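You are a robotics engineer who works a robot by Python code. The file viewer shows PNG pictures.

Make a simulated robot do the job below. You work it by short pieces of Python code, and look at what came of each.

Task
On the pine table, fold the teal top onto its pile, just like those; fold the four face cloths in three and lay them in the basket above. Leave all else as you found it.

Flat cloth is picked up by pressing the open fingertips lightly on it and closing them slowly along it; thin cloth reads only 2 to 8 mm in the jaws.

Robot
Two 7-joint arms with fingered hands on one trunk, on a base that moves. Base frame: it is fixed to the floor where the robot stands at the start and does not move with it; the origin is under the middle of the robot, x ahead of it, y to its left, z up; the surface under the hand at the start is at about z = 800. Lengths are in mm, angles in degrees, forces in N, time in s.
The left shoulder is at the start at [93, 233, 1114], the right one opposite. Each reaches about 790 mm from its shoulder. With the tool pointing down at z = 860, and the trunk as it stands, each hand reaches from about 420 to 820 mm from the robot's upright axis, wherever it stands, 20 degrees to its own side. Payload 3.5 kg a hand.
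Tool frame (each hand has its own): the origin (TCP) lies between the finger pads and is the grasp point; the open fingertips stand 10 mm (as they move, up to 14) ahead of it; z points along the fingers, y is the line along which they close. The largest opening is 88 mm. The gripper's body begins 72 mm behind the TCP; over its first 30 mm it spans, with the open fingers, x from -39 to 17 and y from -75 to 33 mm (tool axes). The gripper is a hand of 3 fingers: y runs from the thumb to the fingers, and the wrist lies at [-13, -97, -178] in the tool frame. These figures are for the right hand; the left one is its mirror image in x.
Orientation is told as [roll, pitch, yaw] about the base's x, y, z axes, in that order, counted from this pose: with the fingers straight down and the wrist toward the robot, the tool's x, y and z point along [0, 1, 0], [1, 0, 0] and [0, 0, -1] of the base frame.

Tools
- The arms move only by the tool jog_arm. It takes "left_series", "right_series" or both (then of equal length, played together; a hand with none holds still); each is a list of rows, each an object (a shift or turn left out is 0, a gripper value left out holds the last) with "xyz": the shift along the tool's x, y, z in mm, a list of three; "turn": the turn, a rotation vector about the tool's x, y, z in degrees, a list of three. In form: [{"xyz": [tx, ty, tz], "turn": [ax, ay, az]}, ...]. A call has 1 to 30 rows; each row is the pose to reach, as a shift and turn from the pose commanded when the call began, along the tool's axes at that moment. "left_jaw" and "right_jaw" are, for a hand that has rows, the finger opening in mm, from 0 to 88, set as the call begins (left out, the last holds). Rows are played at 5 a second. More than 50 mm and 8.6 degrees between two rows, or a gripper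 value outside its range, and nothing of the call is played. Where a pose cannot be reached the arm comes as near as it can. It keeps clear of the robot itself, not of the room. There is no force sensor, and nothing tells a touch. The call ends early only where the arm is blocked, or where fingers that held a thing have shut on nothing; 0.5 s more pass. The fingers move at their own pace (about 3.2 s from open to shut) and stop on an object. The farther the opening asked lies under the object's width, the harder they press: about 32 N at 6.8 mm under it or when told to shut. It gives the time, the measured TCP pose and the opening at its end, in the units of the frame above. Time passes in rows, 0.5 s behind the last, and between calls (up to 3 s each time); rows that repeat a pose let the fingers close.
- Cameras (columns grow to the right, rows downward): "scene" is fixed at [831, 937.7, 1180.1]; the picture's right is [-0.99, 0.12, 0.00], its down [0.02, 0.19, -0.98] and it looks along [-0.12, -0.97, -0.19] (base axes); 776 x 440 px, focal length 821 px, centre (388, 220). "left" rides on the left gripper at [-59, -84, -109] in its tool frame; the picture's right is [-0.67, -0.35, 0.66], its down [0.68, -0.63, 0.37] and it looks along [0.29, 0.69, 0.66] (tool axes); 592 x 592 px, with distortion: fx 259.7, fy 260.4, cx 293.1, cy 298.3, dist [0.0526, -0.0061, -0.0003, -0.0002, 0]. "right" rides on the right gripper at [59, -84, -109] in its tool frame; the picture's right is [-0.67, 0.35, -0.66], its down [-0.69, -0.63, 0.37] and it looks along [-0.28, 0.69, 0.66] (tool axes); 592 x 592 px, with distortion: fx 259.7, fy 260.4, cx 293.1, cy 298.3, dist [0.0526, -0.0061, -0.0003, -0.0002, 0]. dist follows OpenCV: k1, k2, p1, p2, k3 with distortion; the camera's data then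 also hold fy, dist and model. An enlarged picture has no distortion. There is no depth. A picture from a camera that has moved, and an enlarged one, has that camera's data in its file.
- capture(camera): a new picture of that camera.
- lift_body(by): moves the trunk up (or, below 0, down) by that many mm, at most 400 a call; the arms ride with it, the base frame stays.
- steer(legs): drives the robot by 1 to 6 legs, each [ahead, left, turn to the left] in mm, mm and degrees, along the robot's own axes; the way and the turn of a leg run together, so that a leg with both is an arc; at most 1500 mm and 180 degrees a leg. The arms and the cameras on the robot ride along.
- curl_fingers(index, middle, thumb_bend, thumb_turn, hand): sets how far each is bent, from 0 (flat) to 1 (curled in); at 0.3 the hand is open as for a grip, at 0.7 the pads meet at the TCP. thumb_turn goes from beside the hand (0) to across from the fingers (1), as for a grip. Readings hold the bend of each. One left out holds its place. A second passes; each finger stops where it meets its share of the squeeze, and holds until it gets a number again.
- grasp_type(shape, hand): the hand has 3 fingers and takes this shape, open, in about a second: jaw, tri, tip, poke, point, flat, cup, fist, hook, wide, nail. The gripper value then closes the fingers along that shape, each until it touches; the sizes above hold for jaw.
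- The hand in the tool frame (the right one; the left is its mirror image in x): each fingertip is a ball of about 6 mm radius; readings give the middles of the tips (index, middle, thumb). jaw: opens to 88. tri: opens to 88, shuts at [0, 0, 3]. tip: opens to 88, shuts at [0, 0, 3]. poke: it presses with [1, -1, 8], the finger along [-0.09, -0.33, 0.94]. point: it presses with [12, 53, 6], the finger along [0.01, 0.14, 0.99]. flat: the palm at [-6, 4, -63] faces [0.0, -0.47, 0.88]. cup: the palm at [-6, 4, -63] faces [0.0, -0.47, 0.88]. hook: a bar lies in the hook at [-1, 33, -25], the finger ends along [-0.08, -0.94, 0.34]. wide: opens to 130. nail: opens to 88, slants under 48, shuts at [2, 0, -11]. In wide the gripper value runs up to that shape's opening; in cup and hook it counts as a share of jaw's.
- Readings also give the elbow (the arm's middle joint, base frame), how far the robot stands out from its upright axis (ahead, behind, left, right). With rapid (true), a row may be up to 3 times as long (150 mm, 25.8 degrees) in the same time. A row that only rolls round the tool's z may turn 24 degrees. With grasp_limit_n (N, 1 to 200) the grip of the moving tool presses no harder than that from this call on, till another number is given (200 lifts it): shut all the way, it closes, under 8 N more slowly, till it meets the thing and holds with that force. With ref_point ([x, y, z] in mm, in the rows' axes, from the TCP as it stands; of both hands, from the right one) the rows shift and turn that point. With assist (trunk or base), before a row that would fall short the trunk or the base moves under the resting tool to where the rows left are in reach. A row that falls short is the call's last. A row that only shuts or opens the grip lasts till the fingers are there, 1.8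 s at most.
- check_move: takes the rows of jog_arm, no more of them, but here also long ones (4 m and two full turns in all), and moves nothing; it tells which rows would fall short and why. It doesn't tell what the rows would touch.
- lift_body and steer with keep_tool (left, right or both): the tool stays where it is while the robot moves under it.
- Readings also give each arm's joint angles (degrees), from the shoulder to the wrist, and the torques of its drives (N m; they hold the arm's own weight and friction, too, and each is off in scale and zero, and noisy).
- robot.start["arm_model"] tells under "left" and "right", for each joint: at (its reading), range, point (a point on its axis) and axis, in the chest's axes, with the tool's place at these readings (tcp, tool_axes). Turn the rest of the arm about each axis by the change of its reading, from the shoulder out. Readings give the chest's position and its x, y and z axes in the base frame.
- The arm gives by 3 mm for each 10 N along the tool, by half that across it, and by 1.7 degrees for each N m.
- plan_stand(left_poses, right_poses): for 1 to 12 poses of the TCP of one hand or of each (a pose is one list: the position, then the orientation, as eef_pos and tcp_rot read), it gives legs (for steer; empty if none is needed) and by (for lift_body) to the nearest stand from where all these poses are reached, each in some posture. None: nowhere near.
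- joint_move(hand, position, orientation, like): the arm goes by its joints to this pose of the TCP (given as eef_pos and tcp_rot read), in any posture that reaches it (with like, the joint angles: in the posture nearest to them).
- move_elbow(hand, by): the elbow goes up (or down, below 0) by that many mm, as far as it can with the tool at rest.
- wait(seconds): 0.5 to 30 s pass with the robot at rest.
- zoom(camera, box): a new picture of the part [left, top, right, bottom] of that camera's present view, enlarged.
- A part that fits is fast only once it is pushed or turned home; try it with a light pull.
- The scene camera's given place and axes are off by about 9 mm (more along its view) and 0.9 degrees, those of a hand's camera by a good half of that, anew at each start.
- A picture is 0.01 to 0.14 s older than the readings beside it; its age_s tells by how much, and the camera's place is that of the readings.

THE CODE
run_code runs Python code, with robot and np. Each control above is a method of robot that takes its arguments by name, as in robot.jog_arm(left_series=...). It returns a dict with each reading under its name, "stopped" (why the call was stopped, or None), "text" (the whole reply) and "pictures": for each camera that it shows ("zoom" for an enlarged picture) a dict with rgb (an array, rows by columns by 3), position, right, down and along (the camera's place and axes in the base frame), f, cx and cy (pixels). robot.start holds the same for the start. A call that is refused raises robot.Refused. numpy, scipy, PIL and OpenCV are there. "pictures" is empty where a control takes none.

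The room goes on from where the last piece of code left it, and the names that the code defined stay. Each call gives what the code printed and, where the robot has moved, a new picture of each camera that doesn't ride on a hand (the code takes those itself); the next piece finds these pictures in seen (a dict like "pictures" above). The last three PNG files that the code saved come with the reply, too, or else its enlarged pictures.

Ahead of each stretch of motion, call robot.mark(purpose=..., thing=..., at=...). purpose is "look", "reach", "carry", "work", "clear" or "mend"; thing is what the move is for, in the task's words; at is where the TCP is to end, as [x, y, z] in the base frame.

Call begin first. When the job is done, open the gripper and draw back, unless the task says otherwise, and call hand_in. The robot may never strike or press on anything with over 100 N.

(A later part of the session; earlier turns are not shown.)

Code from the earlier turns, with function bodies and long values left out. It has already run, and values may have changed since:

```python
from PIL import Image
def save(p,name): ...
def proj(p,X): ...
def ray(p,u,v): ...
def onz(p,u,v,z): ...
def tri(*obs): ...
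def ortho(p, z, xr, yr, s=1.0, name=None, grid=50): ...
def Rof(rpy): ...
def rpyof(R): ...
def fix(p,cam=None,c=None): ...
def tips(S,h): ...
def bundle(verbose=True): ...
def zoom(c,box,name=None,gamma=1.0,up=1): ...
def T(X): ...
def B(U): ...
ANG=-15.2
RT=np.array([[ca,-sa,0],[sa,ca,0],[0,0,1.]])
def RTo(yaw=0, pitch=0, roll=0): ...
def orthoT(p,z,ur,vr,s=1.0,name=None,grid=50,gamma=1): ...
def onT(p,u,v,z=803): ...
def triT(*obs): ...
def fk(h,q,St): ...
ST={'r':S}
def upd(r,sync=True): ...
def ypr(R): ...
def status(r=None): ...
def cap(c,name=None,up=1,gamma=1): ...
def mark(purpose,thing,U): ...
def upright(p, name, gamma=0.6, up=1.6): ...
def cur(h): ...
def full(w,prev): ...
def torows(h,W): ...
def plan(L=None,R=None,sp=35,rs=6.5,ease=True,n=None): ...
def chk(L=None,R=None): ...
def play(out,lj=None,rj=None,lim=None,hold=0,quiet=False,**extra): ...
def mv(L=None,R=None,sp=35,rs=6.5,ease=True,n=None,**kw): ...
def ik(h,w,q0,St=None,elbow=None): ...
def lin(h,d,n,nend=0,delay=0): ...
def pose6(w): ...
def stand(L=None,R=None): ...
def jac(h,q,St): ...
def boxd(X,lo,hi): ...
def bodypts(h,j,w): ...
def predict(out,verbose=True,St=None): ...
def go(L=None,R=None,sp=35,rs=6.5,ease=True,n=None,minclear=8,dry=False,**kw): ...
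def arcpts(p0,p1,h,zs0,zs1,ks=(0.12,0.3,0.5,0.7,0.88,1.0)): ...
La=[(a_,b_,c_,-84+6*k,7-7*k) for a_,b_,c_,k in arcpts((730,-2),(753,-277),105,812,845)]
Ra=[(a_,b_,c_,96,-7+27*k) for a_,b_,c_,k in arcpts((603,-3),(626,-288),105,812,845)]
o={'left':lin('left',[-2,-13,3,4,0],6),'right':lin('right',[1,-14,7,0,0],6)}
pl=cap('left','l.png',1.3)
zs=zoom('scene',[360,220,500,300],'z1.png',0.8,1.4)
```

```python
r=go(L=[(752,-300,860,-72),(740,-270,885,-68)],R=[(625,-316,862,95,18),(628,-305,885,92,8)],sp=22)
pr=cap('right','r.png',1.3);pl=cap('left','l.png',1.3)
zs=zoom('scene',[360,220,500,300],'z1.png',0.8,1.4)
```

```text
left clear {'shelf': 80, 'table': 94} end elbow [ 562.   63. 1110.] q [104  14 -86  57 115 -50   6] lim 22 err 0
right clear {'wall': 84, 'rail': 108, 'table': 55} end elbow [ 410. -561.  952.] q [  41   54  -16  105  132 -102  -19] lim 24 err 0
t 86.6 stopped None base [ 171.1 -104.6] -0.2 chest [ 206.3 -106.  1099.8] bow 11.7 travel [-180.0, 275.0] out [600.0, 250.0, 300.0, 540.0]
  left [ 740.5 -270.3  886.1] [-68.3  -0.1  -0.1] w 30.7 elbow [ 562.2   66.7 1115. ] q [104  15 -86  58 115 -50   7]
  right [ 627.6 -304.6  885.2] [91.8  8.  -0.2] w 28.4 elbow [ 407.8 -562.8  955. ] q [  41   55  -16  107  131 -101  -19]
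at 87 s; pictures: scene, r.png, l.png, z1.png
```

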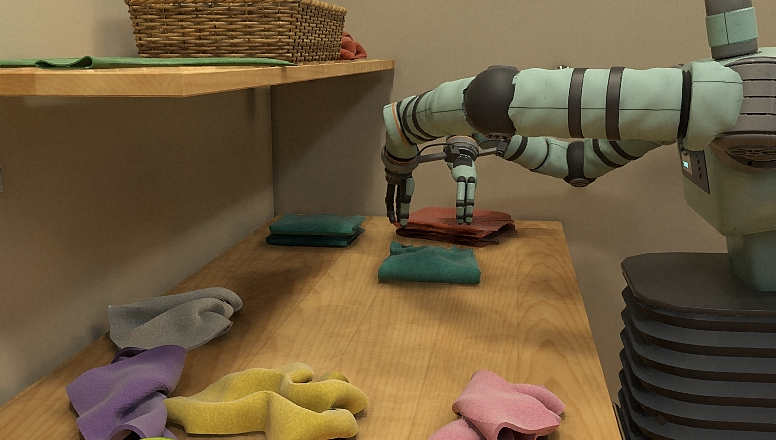

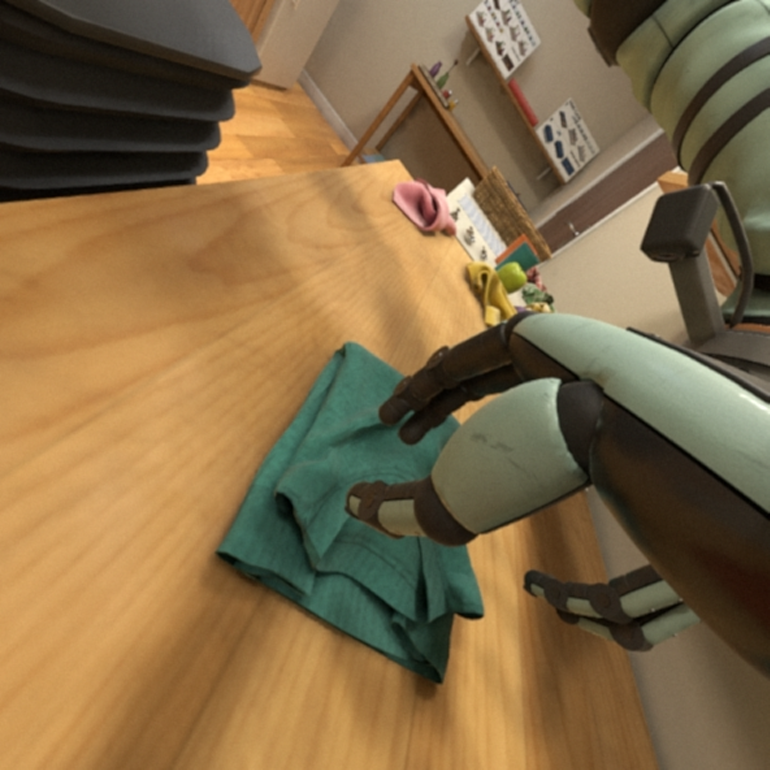

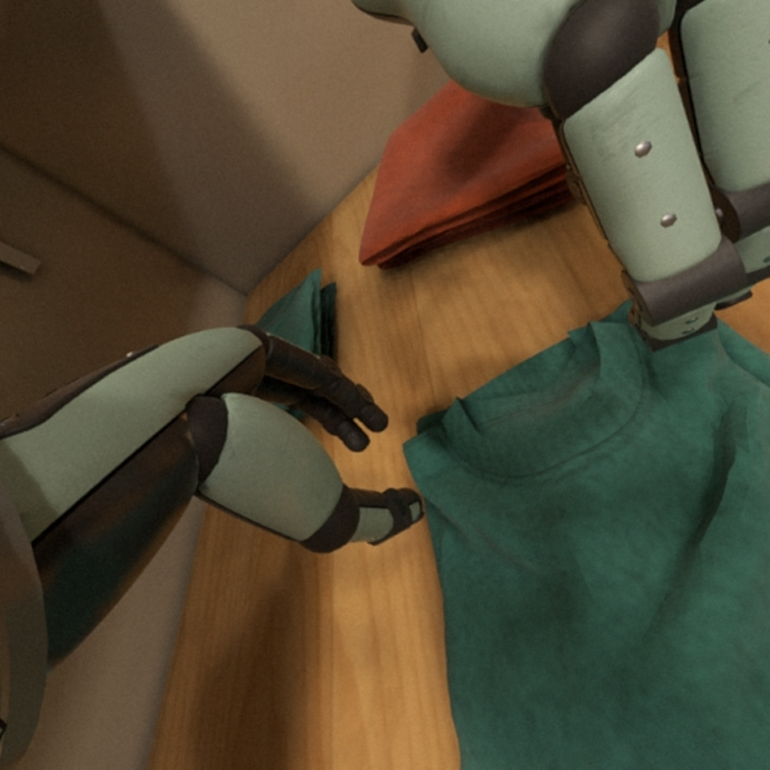

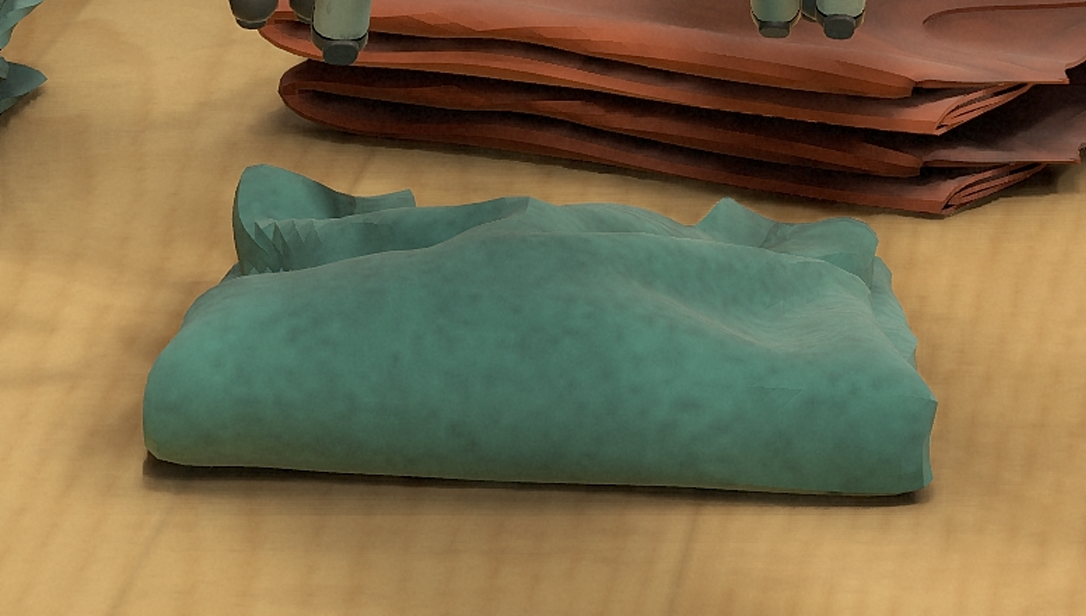

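```python
mark('reach','teal top: press to slide it',[700,-245,828])
r=go(L=[(722,-255,884,-70),(705,-246,865,-74),(704,-245,845,-75),(704,-245,828,-75)],R=[(615,-345,895,65,12),(600,-375,897,42,20),(595,-380,897,32,26),(590,-380,897,25,30)],lj=80,rj=60,sp=[25,20,12,8])
print(r['left_fingertips'],r['left_joint torques'])
pl=cap('left','l.png',1.3)
zs=zoom('scene',[360,220,500,300],'z1.png',0.8,1.4)
```

```text
left clear {'shelf': 84, 'table': 73} end elbow [ 567.   99. 1084.] q [ 98  20 -89  69 109 -43   2] lim 38 err 0
right clear {'wall': 46, 'rail': 98, 'table': 86} end elbow [ 198. -537.  863.] q [ -4  38  17 141  72 -66  15] lim 2 err 0
t 90.7 stopped None base [ 171.1 -104.6] -0.2 chest [ 205.1 -105.6 1099.8] bow 11.6 travel [-180.0, 275.0] out [570.0, 250.0, 300.0, 500.0]
  left [ 703.9 -245.5  828.7] [-74.9  -0.3   0.2] w 79.8 elbow [ 566.3  101.  1085. ] q [ 98  20 -88  70 108 -44   4]
  right [ 589.4 -379.2  897.8] [24.9 29.9 -0.3] w 61.2 elbow [ 198.3 -531.6  859. ] q [ -4  37  18 142  72 -68  15]
[[-4.4, 45.7, 4.0], [10.8, 45.8, 3.5], [0.1, -47.1, 2.4]] [15.76, 2.37, 5.31, -0.61, 0.17, 0.33, 0.03]
at 91 s; pictures: scene, l.png, z1.png
```

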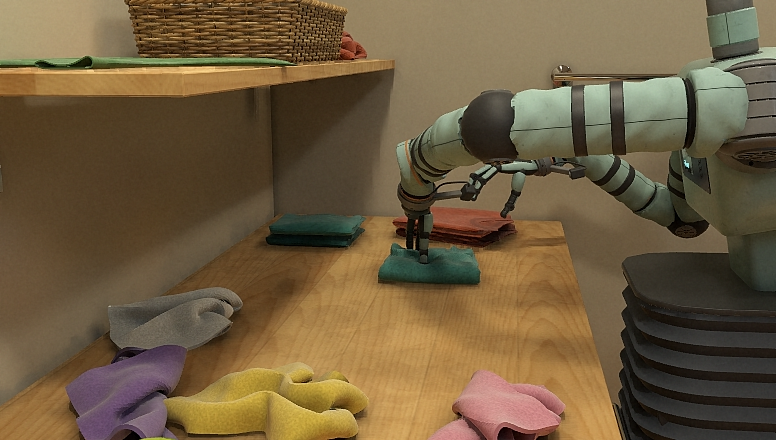

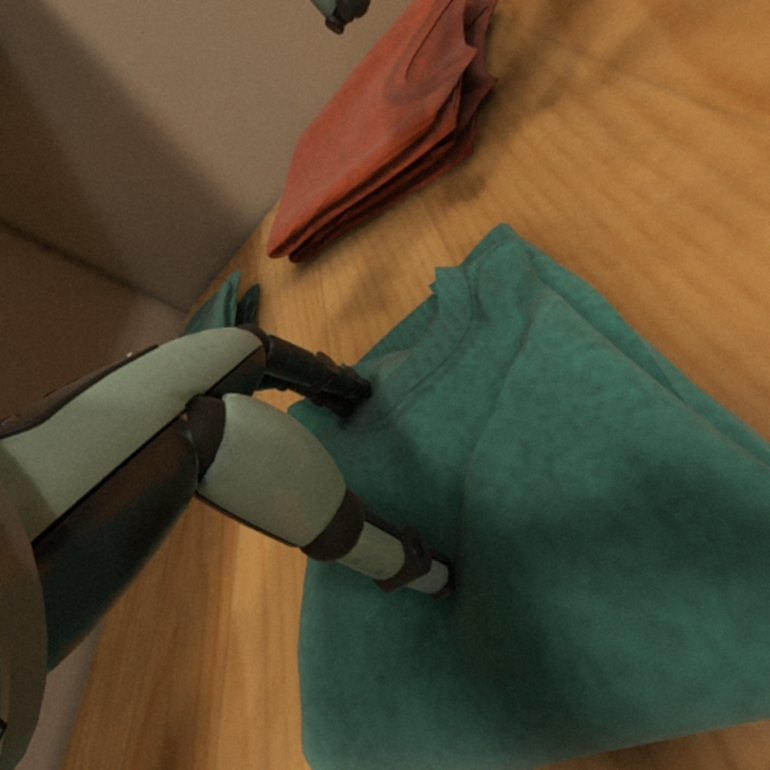

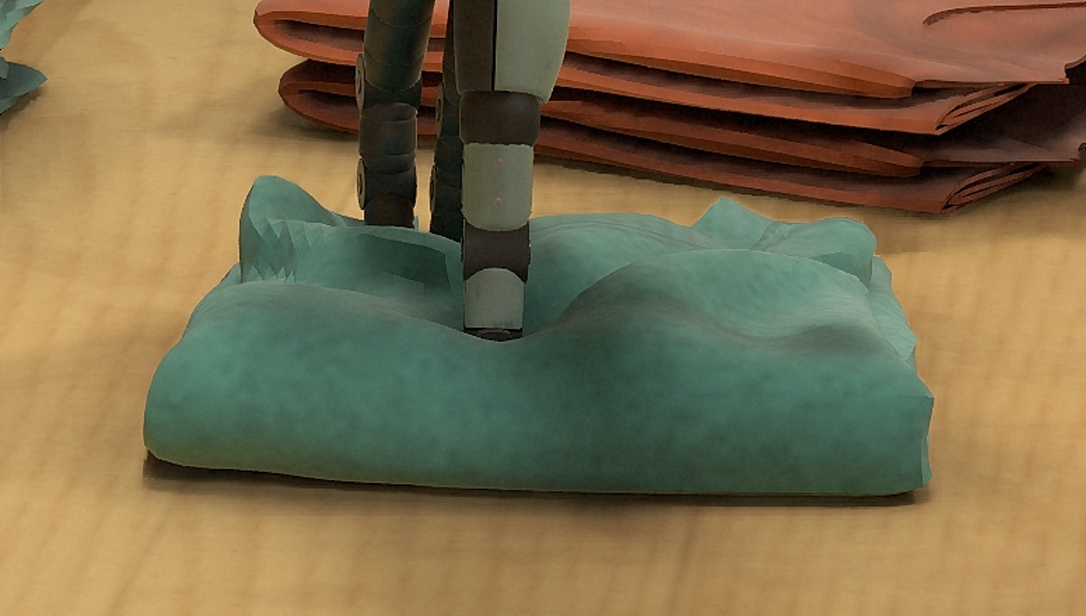

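```python
mark('carry','teal top: slide to the table edge',[495,-245,823])
r=go(L=[(704,-245,823,-75)],sp=5,quiet=True);print(T(r['left_eef_pos']),r['left_joint torques'])
def steerT(du,dv,dh=0,**kw):
    x,y,hd=ST['r']['robot x, y, heading'];a_=np.radians(hd-ANG)
    leg=[du*np.cos(a_)+dv*np.sin(a_),-du*np.sin(a_)+dv*np.cos(a_),dh]
    r=robot.steer(legs=[[float(v) for v in leg]],**kw);upd(r);status();return r
r=steerT(-50,0)
zs=zoom('scene',[370,220,540,310],'z1.png',0.8,1.4)
```

```text
left clear {'table': 68} end elbow [ 565.   98. 1077.] q [ 96  19 -88  68 108 -44   2] lim 41 err 0
[ 703.7 -245.1  824.2] [15.52, 2.01, 4.86, -0.55, 0.18, 0.32, 0.03]
t 95.9 stopped None base [ 123.9 -103. ] 0.1 chest [ 155.  -105.3 1099.8] bow 11.6 travel [-180.0, 275.0] out [570.0, 250.0, 300.0, 500.0]
  left [ 654.4 -244.5  824.3] [-74.9  -0.4   0.2] w 73.9 elbow [ 515.6  100.7 1082. ] q [ 97  19 -88  69 108 -44   3]
  right [ 539.9 -378.3  897.6] [25.  29.9 -0.3] w 61.2 elbow [ 149.6 -531.4  859. ] q [ -4  37  18 142  72 -68  15]
at 96 s; pictures: scene, z1.png
```

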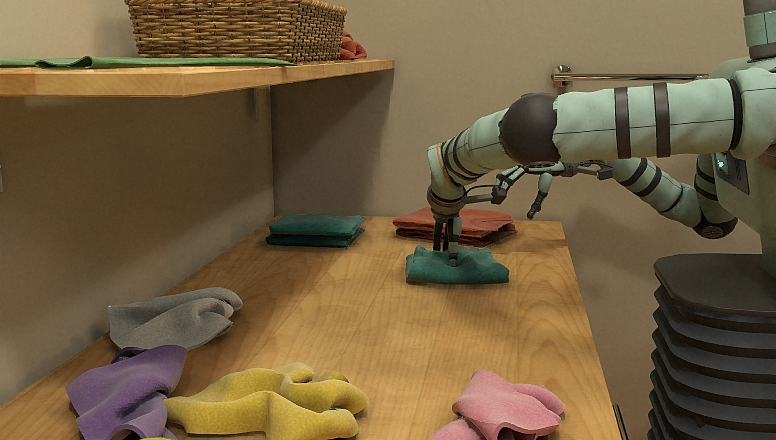

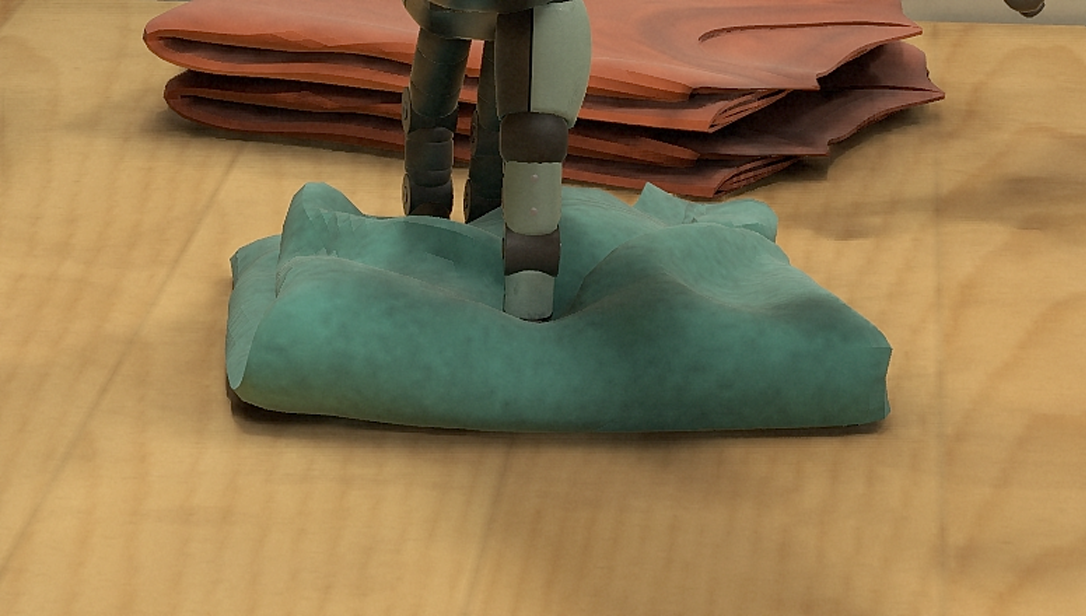

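```python
for uv,z in (((233,258),808),((232,385),810),((888,400),810),((310,184),840),((778,215),832)): print(uv,onT(zs,uv[0]/1.4,uv[1]/1.4,z))
pr=cap('right','r.png',1.3);pl=cap('left','l.png',1.3)
a1=orthoT(pl,812,(500,790),(-400,-110),2.5)
a2=orthoT(pr,812,(500,790),(-400,-110),2.5)
Image.fromarray(np.hstack([a1,a2])).save('o1.png')
print(ST['r']['left_fingertips'])
```

```text
(233, 258) [ 732.9 -306.3  808. ]
(232, 385) [ 715.3 -166.2  810. ]
(888, 400) [ 547.1 -178.5  810. ]
(310, 184) [ 706.7 -267.1  840. ]
(778, 215) [ 578.5 -284.2  832. ]
[[-4.4, 45.7, 4.0], [9.4, 46.5, 4.3], [-1.5, -42.3, 1.5]]
at 96 s; pictures: r.png, l.png, o1.png
```

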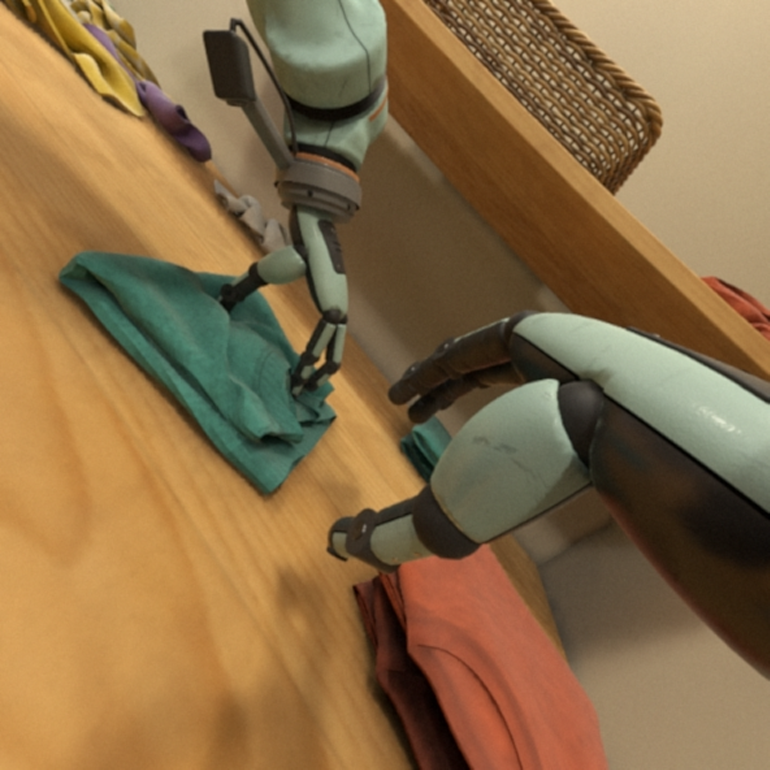

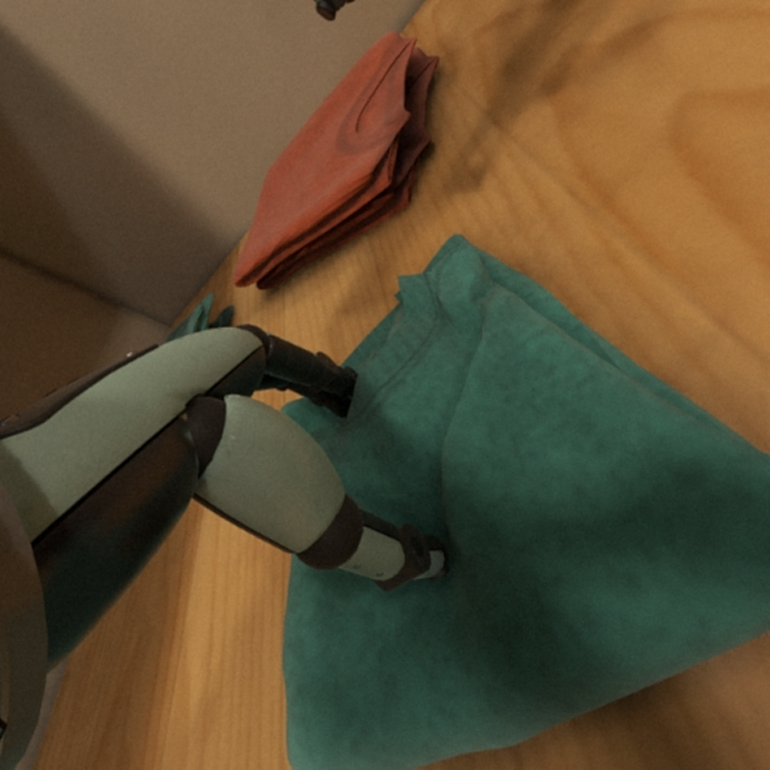

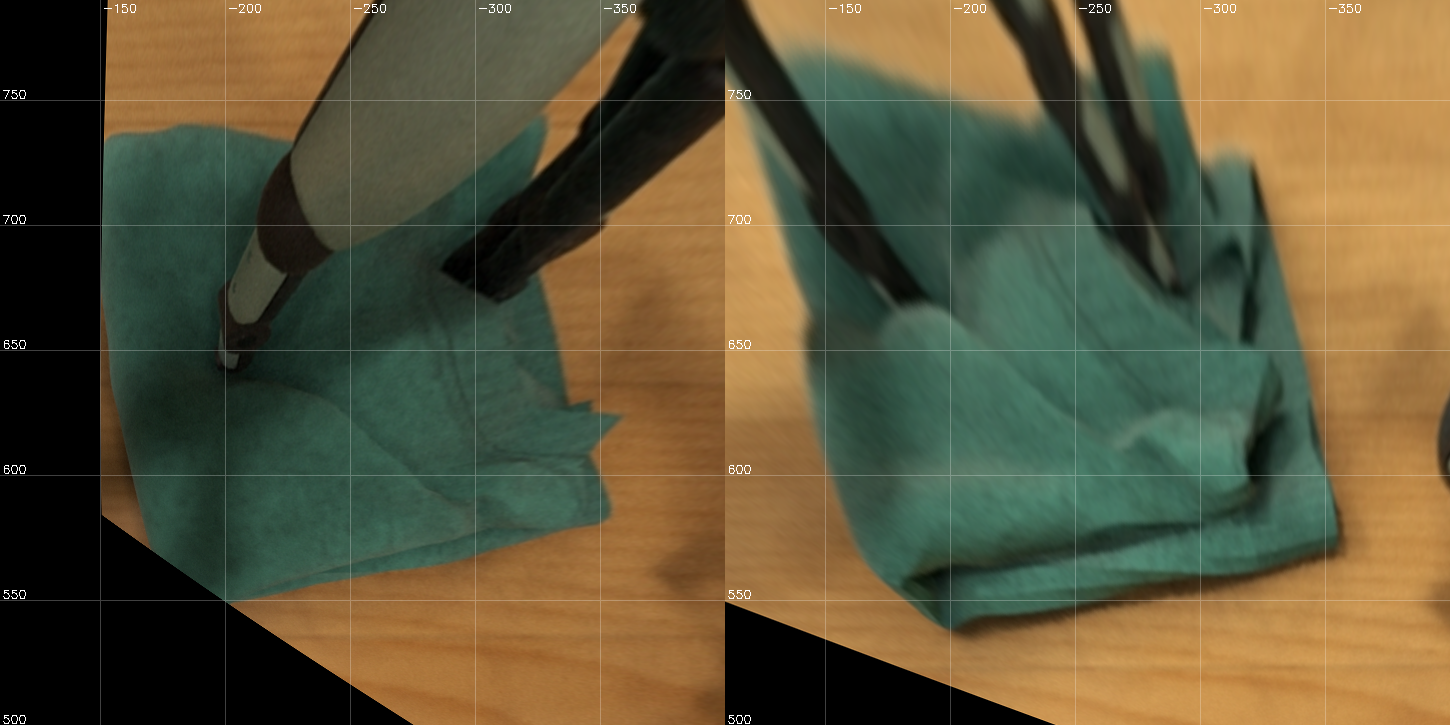

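```python
mark('reach','teal top: far edge, to push it',[746,-240,813])
r=go(L=[(660,-244,858,-77,0,3),(712,-242,866,-81,0,9),(745,-240,845,-82,0,12),(748,-240,813,-82,0,12)],lj=88,sp=[20,22,18,12])
zs=zoom('scene',[370,220,540,310],'z1.png',0.8,1.4)
pl=cap('left','l.png',1.3)
```

```text
left clear {'shelf': 113, 'table': 56} end elbow [ 496.   35. 1046.] q [ 93   5 -77  33 116 -51 -36] lim 28 err 0
t 99.2 stopped None base [ 124. -103.] 0.1 chest [ 155.7 -105.6 1099.8] bow 11.6 travel [-180.0, 275.0] out [650.0, 250.0, 310.0, 500.0]
  left [ 748.5 -240.2  813.6] [-81.9   0.2  11.9] w 87.9 elbow [ 499.5   45.6 1046. ] q [ 92   7 -75  37 113 -51 -32]
  right [ 540.2 -378.3  897.5] [25.  29.9 -0.3] w 61.2 elbow [ 149.6 -531.4  859. ] q [ -4  37  18 142  72 -68  15]
at 99 s; pictures: scene, z1.png, l.png
```

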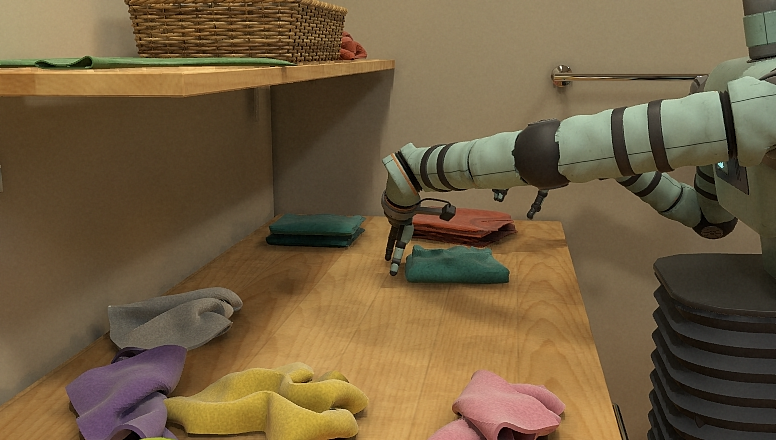

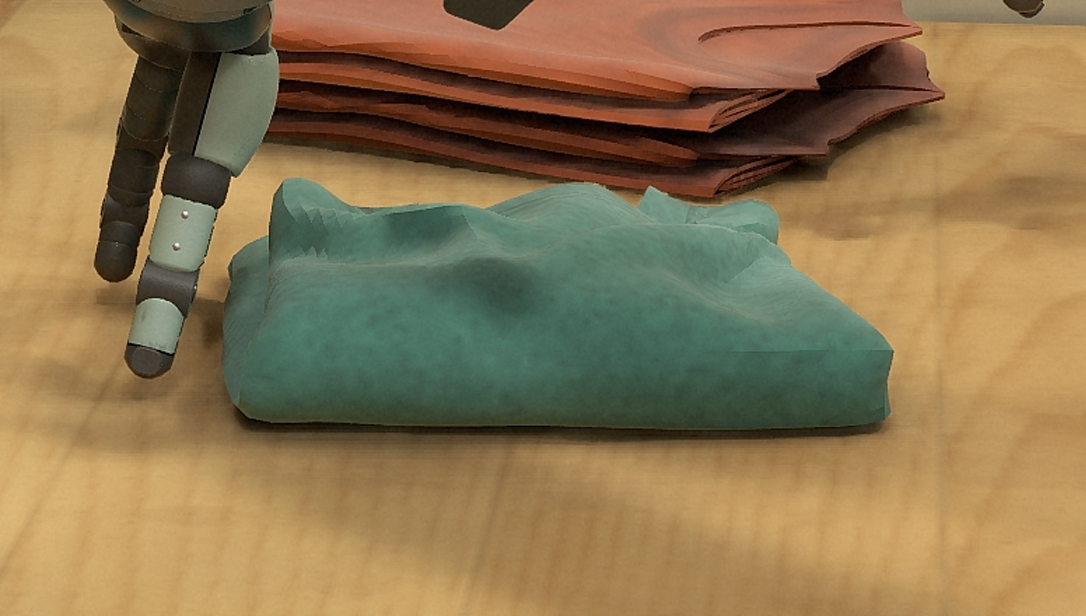

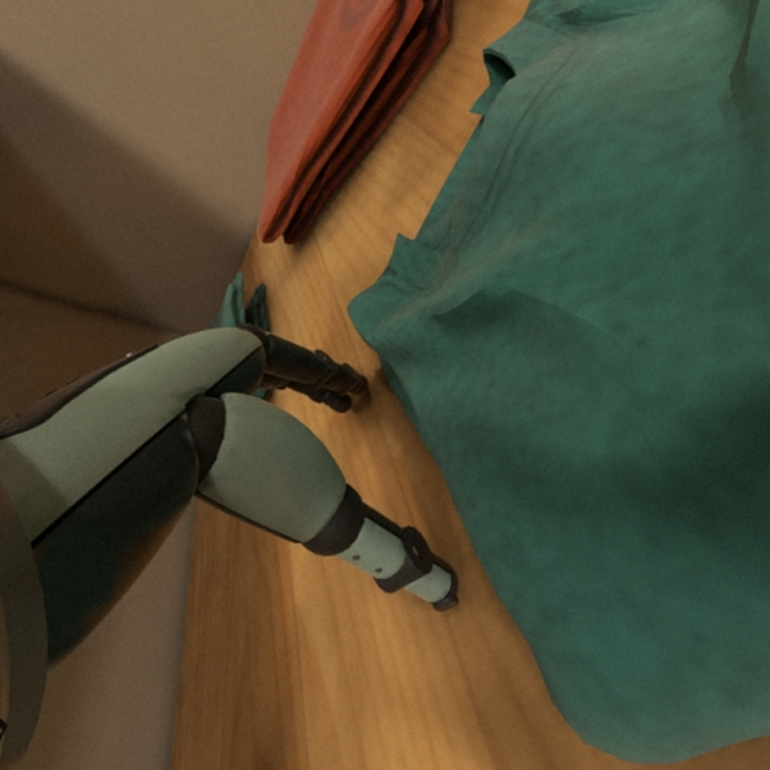

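```python
mark('carry','teal top: slide to the table edge',[558,-240,811])
r=go(L=[(734,-240,810.5,-83,0,12)],sp=10,quiet=True)
r=steerT(-166,0)
zs=zoom('scene',[460,220,640,320],'z1.png',0.8,1.4)
pr=cap('right','r.png',1.3);pl=cap('left','l.png',1.3)
```

```text
left clear {'table': 54} end elbow [ 502.   56. 1044.] q [ 92   9 -77  42 111 -50 -30] lim 30 err 0
t 109.1 stopped None base [ -45.2 -100.6] -0.3 chest [ -11.5 -104.7 1100.2] bow 11.6 travel [-180.0, 275.0] out [640.0, 250.0, 300.0, 500.0]
  left [ 567.  -239.6  810.8] [-82.9  -0.   11.9] w 87.3 elbow [ 337.6   61.7 1050. ] q [ 93  10 -80  45 112 -48 -28]
  right [ 372.8 -378.1  897.7] [25.  29.9 -0.3] w 61.2 elbow [ -18.6 -530.4  859. ] q [ -4  36  18 142  72 -68  15]
at 109 s; pictures: scene, z1.png, r.png, l.png
```

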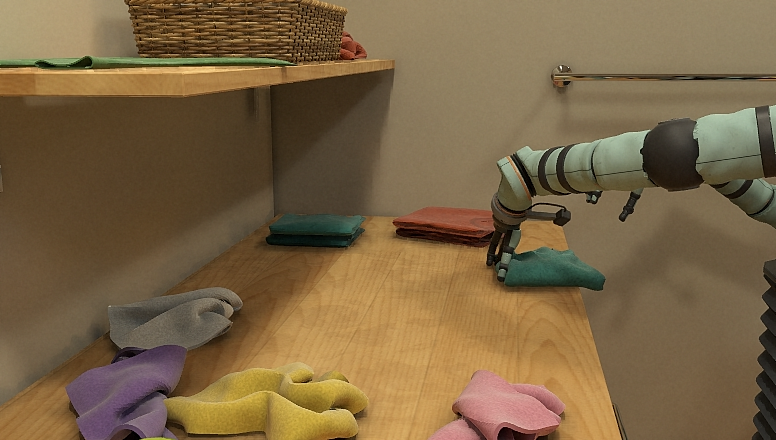

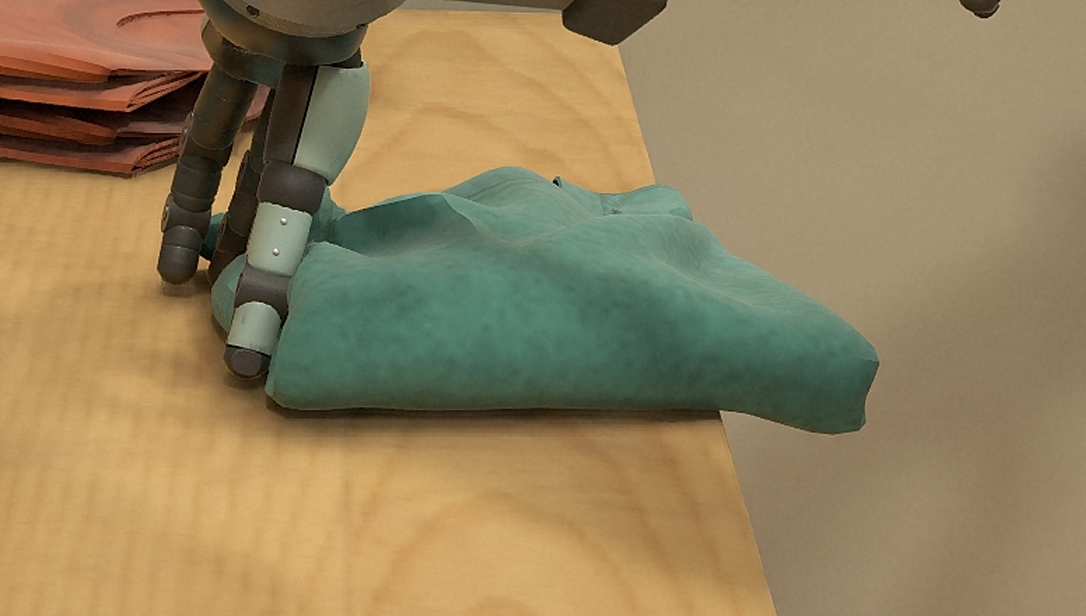

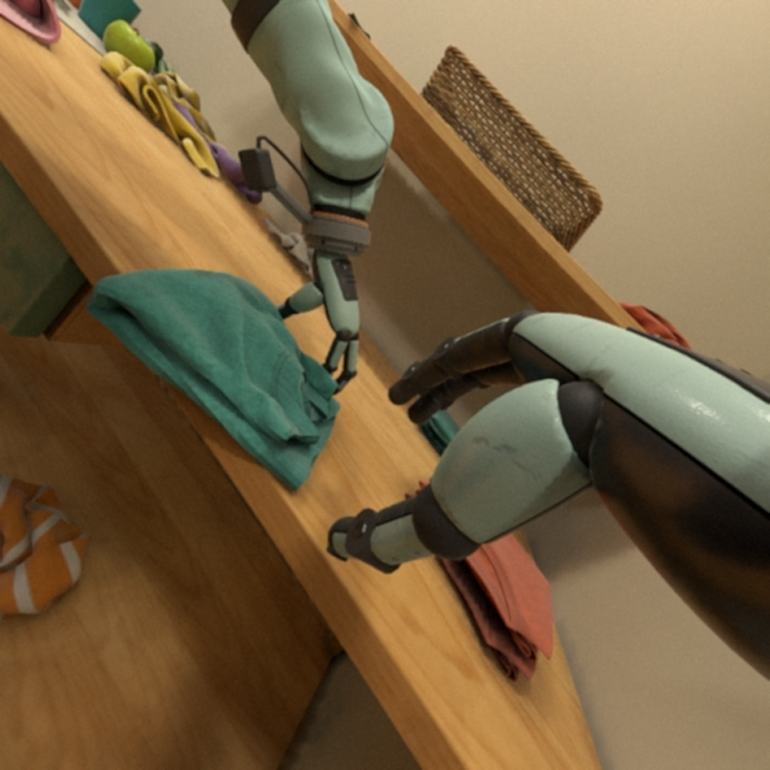

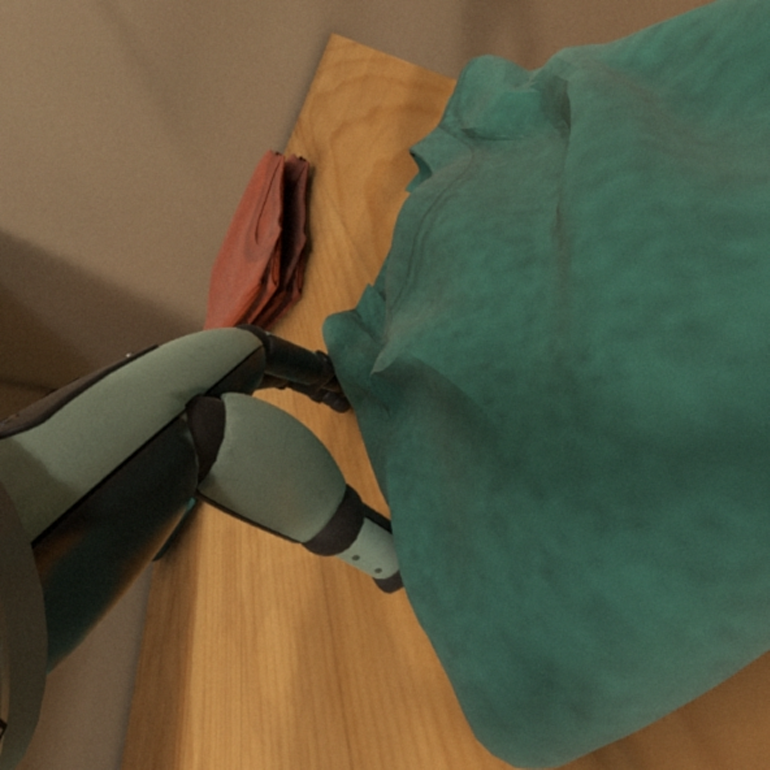

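```python
for uv in ((88,282),(300,495),(450,765)): print('edge',onT(pr,uv[0]/1.3,uv[1]/1.3,800))
mark('reach','teal top: near edge',[378,-274,812])
r=go(L=[(560,-241,810.5,-87,0,12),(550,-242,810.5,-93,0,12)],R=[(360,-320,850,22,45),(372,-276,814,20,55)],sp=[20,16],rj=60)
zs=zoom('scene',[480,220,660,320],'z1.png',0.8,1.4)
pr=cap('right','r.png',1.3)
```

```text
edge [ 400.3 -179.2  800. ]
edge [ 448.1 -365.7  800. ]
edge [ 422.7 -532.3  800. ]
left clear {'table': 54} end elbow [ 335.   60. 1040.] q [ 91   9 -75  43 118 -54 -41] lim 32 err 0
right clear {'table': 100} end elbow [ -93. -420.  824.] q [-16  16 -11 128  57 -10 -41] lim 1 err 0
t 111.3 stopped None base [ -45.2 -100.5] -0.3 chest [ -11.1 -104.1 1099.6] bow 11.6 travel [-180.0, 275.0] out [630.0, 250.0, 300.0, 370.0]
  left [ 550.3 -241.4  810.4] [-92.8  -0.   12. ] w 86.4 elbow [ 338.2   67.1 1042. ] q [ 91  11 -76  46 116 -53 -39]
  right [ 372.4 -275.6  814. ] [19.8 54.8 -0.3] w 61.5 elbow [ -95.1 -416.5  824. ] q [-16  15 -11 129  54 -11 -39]
at 112 s; pictures: scene, z1.png, r.png
```

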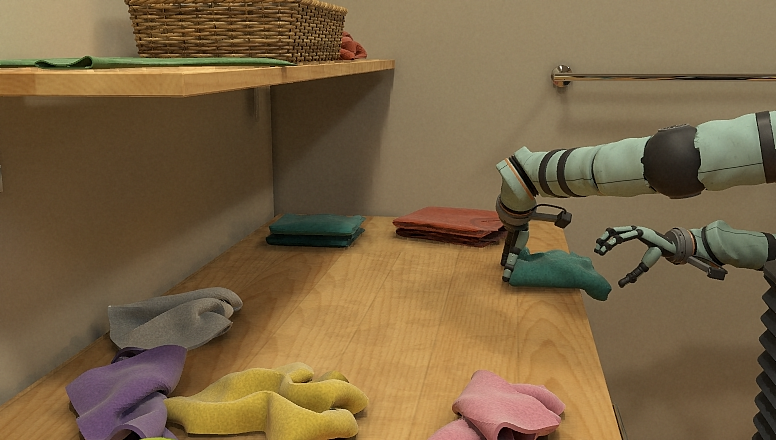

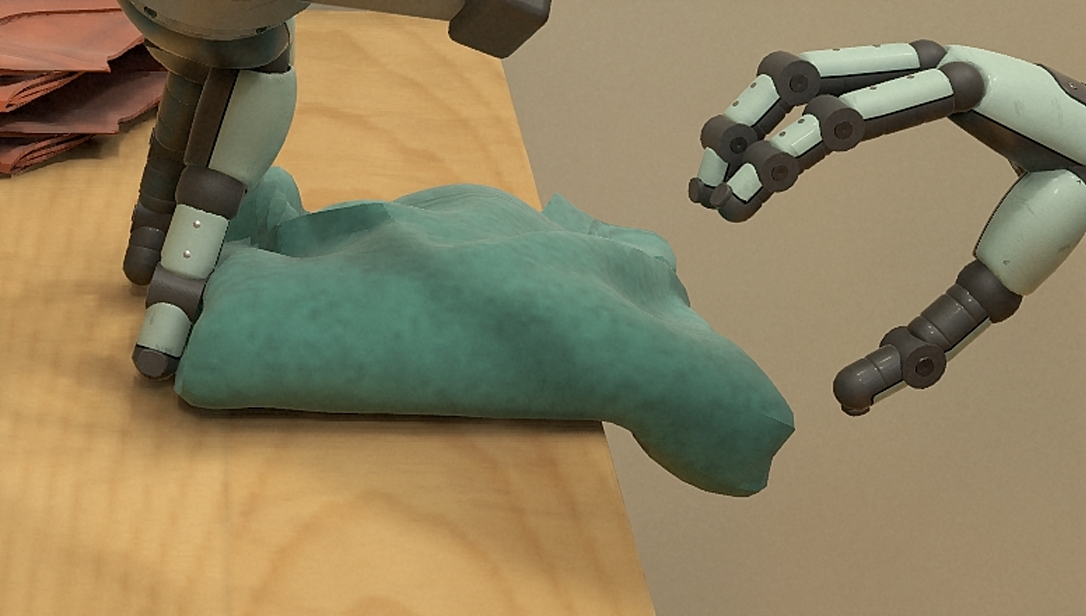

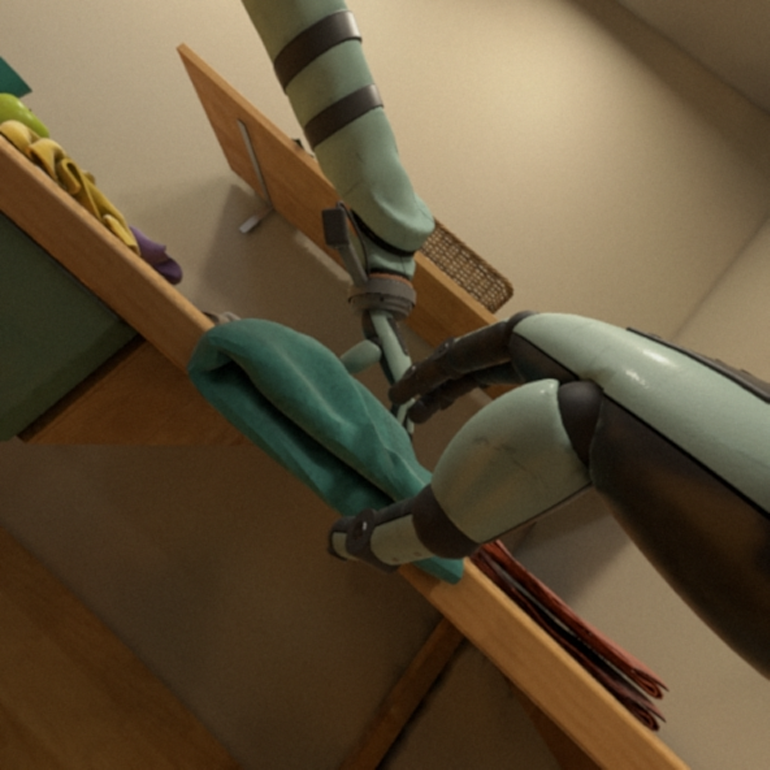

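```python
def onU(p,px,py,u):
    f=fix(p);d=ray(f,px,py)@RT;o=f['position']@RT;return (o+d*(u-o[0])/d[0]).round(1)
for uv,u in (((190,375),392),((260,445),398),((335,510),404),((455,583),418),((280,325),440),((400,425),420),((150,272),431),((560,640),431),((520,670),431)): print(uv,onU(pr,uv[0]/1.3,uv[1]/1.3,u))
print(triT((zs,770/1.4,490/1.4),(pr,195/1.3,383/1.3)))
print([T(t) for t in tips(ST['r'],'right')])
zr=zoom('right',[130,230,380,480],'z1.png',0.7,1.6)
```

```text
(190, 375) [ 392.  -183.2  779.9]
(260, 445) [ 398.  -229.5  777. ]
(335, 510) [ 404.  -278.2  777.9]
(455, 583) [ 418.  -351.8  790.8]
(280, 325) [ 440.  -176.   831.9]
(400, 425) [ 420.  -275.6  833.6]
(150, 272) [ 431.  -101.7  801.8]
(560, 640) [ 431.  -419.8  806.6]
(520, 670) [ 431.  -411.1  780.5]
(array([ 386.9, -189.8,  779.2]), [0.4, 0.4])
[array([ 392.8, -263.1,  840.4]), array([ 397.2, -276. ,  840.7]), array([ 354.2, -281.7,  782.3])]
at 112 s; pictures: z1.png
```

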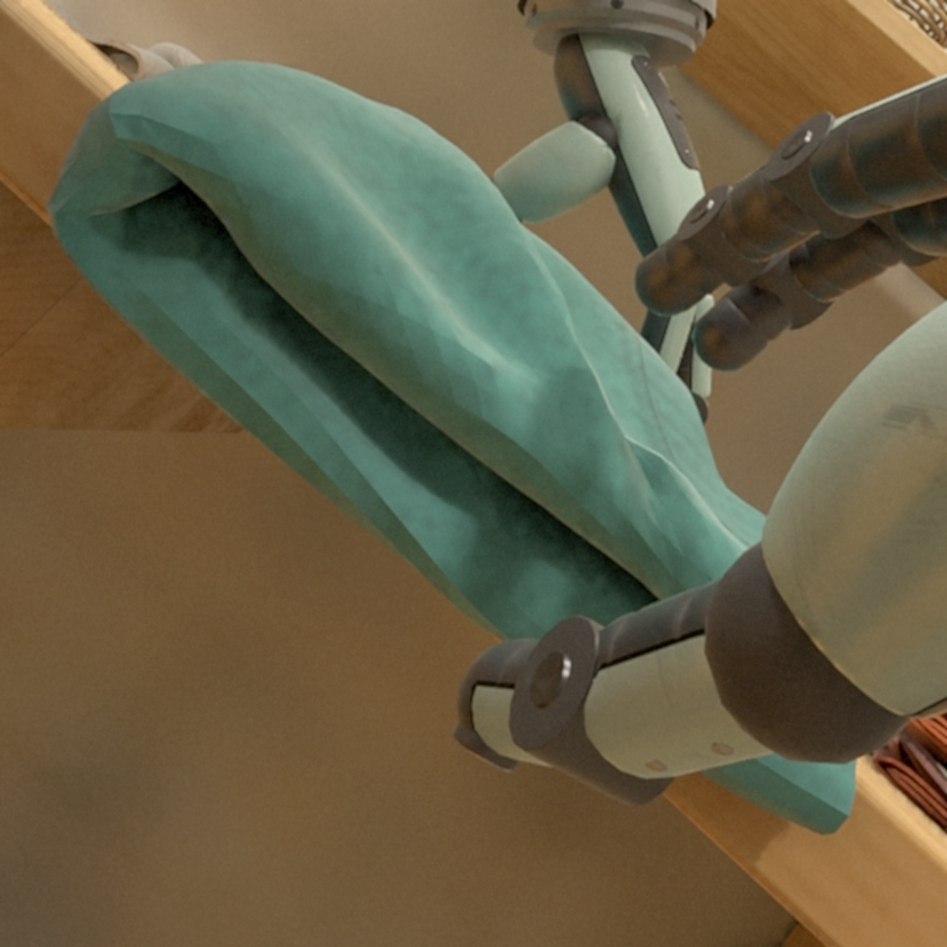

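```python
o=go(R=[(378,-273,806,20,68),(422,-257,807,20,70)],sp=[10,12],rs=4,dry=True)
print(o['right'].round())
```

```text
right clear {'table': 62} end elbow [  -2. -486.  827.] q [  1  31 -28 111  46  30 -42] lim 18 err 0
[[ 372. -276.  812.   20.   59.   -0.]
 [ 374. -275.  809.   20.   63.   -0.]
 [ 376. -274.  807.   20.   67.   -0.]
 [ 379. -272.  806.   20.   68.   -0.]
 [ 387. -269.  806.   20.   69.   -0.]
 [ 399. -265.  806.   20.   70.   -0.]
 [ 411. -261.  807.   20.   70.   -0.]
 [ 422. -257.  807.   20.   70.   -0.]]
at 112 s; pictures: scene
```

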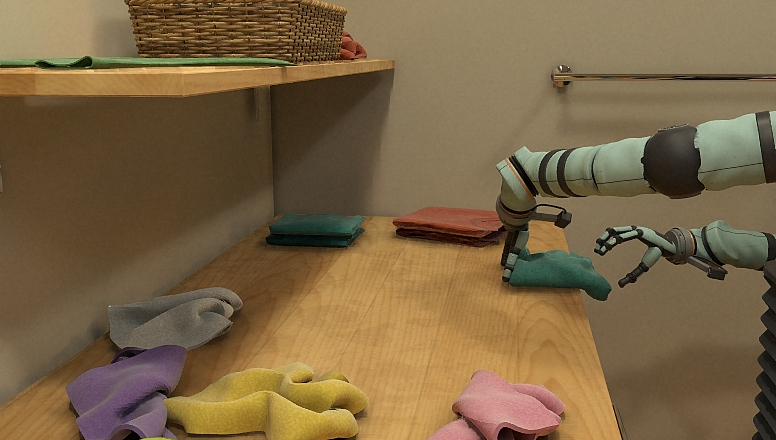

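```python
r=play(o,rj=78)
print([T(t) for t in tips(r,'right')])
zs=zoom('scene',[480,220,660,320],'z1.png',0.8,1.4)
zr=zoom('right',[130,230,380,480],'z2.png',0.7,1.4)
```

```text
t 114.5 stopped None base [ -45.2 -100.6] -0.3 chest [ -10.9 -104.3 1100.1] bow 11.6 travel [-180.0, 275.0] out [630.0, 250.0, 300.0, 450.0]
  left [ 550.4 -241.4  810.2] [-92.7  -0.   12. ] w 85.8 elbow [ 337.3   66.8 1042. ] q [ 91  11 -76  46 116 -53 -39]
  right [ 422.7 -257.8  806.3] [19.9 70.  -0.4] w 80.3 elbow [  -6.7 -482.6  826. ] q [  0  30 -27 111  45  29 -41]
[array([ 438.6, -247.3,  848. ]), array([ 442.9, -259.7,  845.9]), array([ 410.2, -263.3,  762.1])]
at 115 s; pictures: scene, z1.png, z2.png
```

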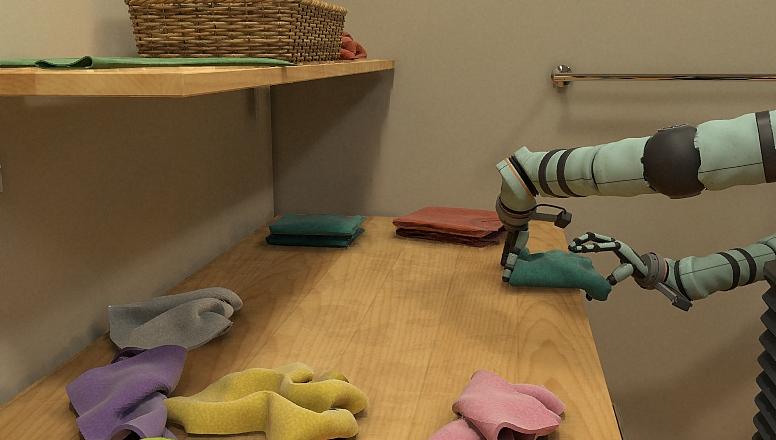

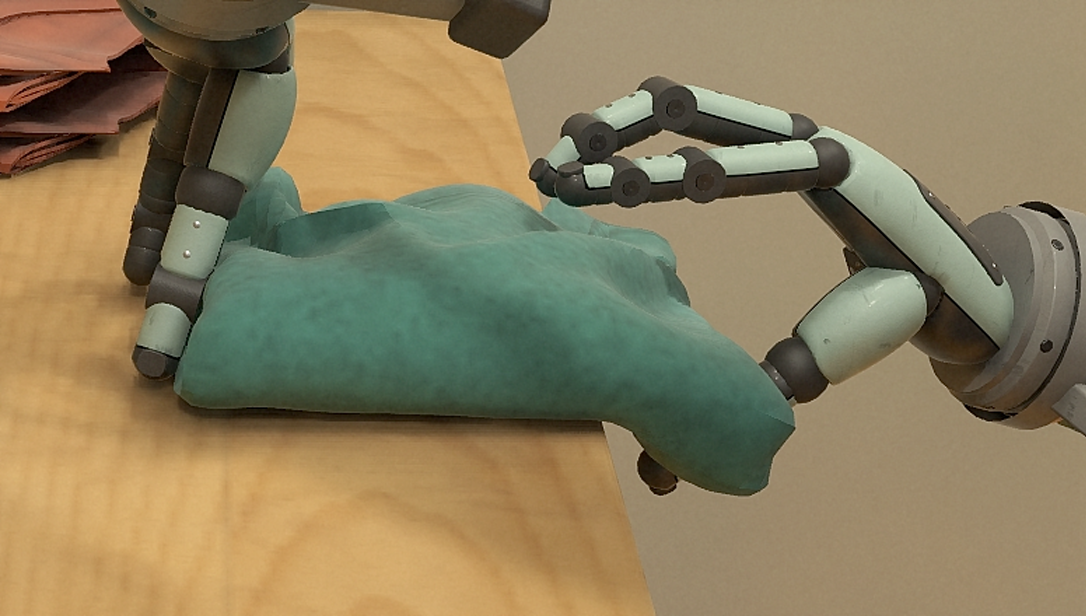

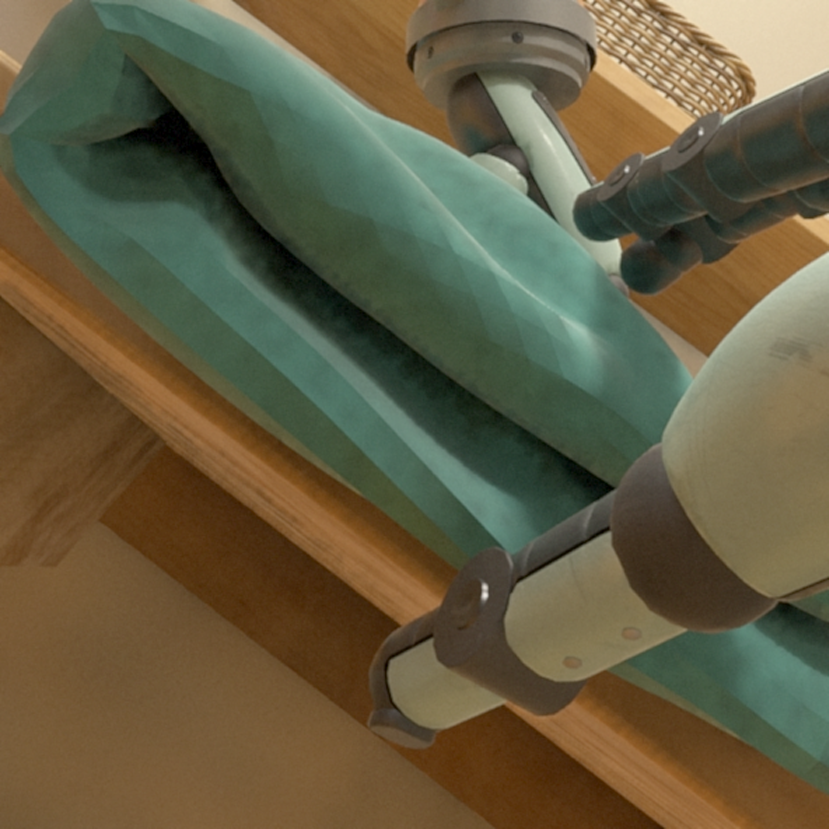

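```python
mark('work','teal top: grip near edge',[422,-257,816])
r=play({'right':lin('right',[0,0,9],10,6)},rj=0,lim=25)
print([T(t) for t in tips(r,'right')])
zs=zoom('scene',[480,220,660,320],'z1.png',0.8,1.4)
zr=zoom('right',[130,230,380,480],'z2.png',0.7,1.4)
```

```text
t 121.9 stopped None base [ -45.2 -100.6] -0.3 chest [ -11.  -104.2 1100.1] bow 11.6 travel [-180.0, 275.0] out [630.0, 250.0, 300.0, 450.0]
  left [ 550.4 -241.4  810.3] [-92.8  -0.   12. ] w 85.8 elbow [ 337.3   66.8 1042. ] q [ 91  11 -76  46 116 -53 -39]
  right [ 422.3 -257.7  815.1] [19.8 69.9 -0.3] w 0.6 elbow [ -10.4 -480.5  826. ] q [ -1  29 -26 113  46  27 -42]
[array([ 426.4, -249.1,  821.4]), array([ 431.5, -261.4,  823. ]), array([ 421.9, -257.6,  806.1])]
at 122 s; pictures: scene, z1.png, z2.png
```

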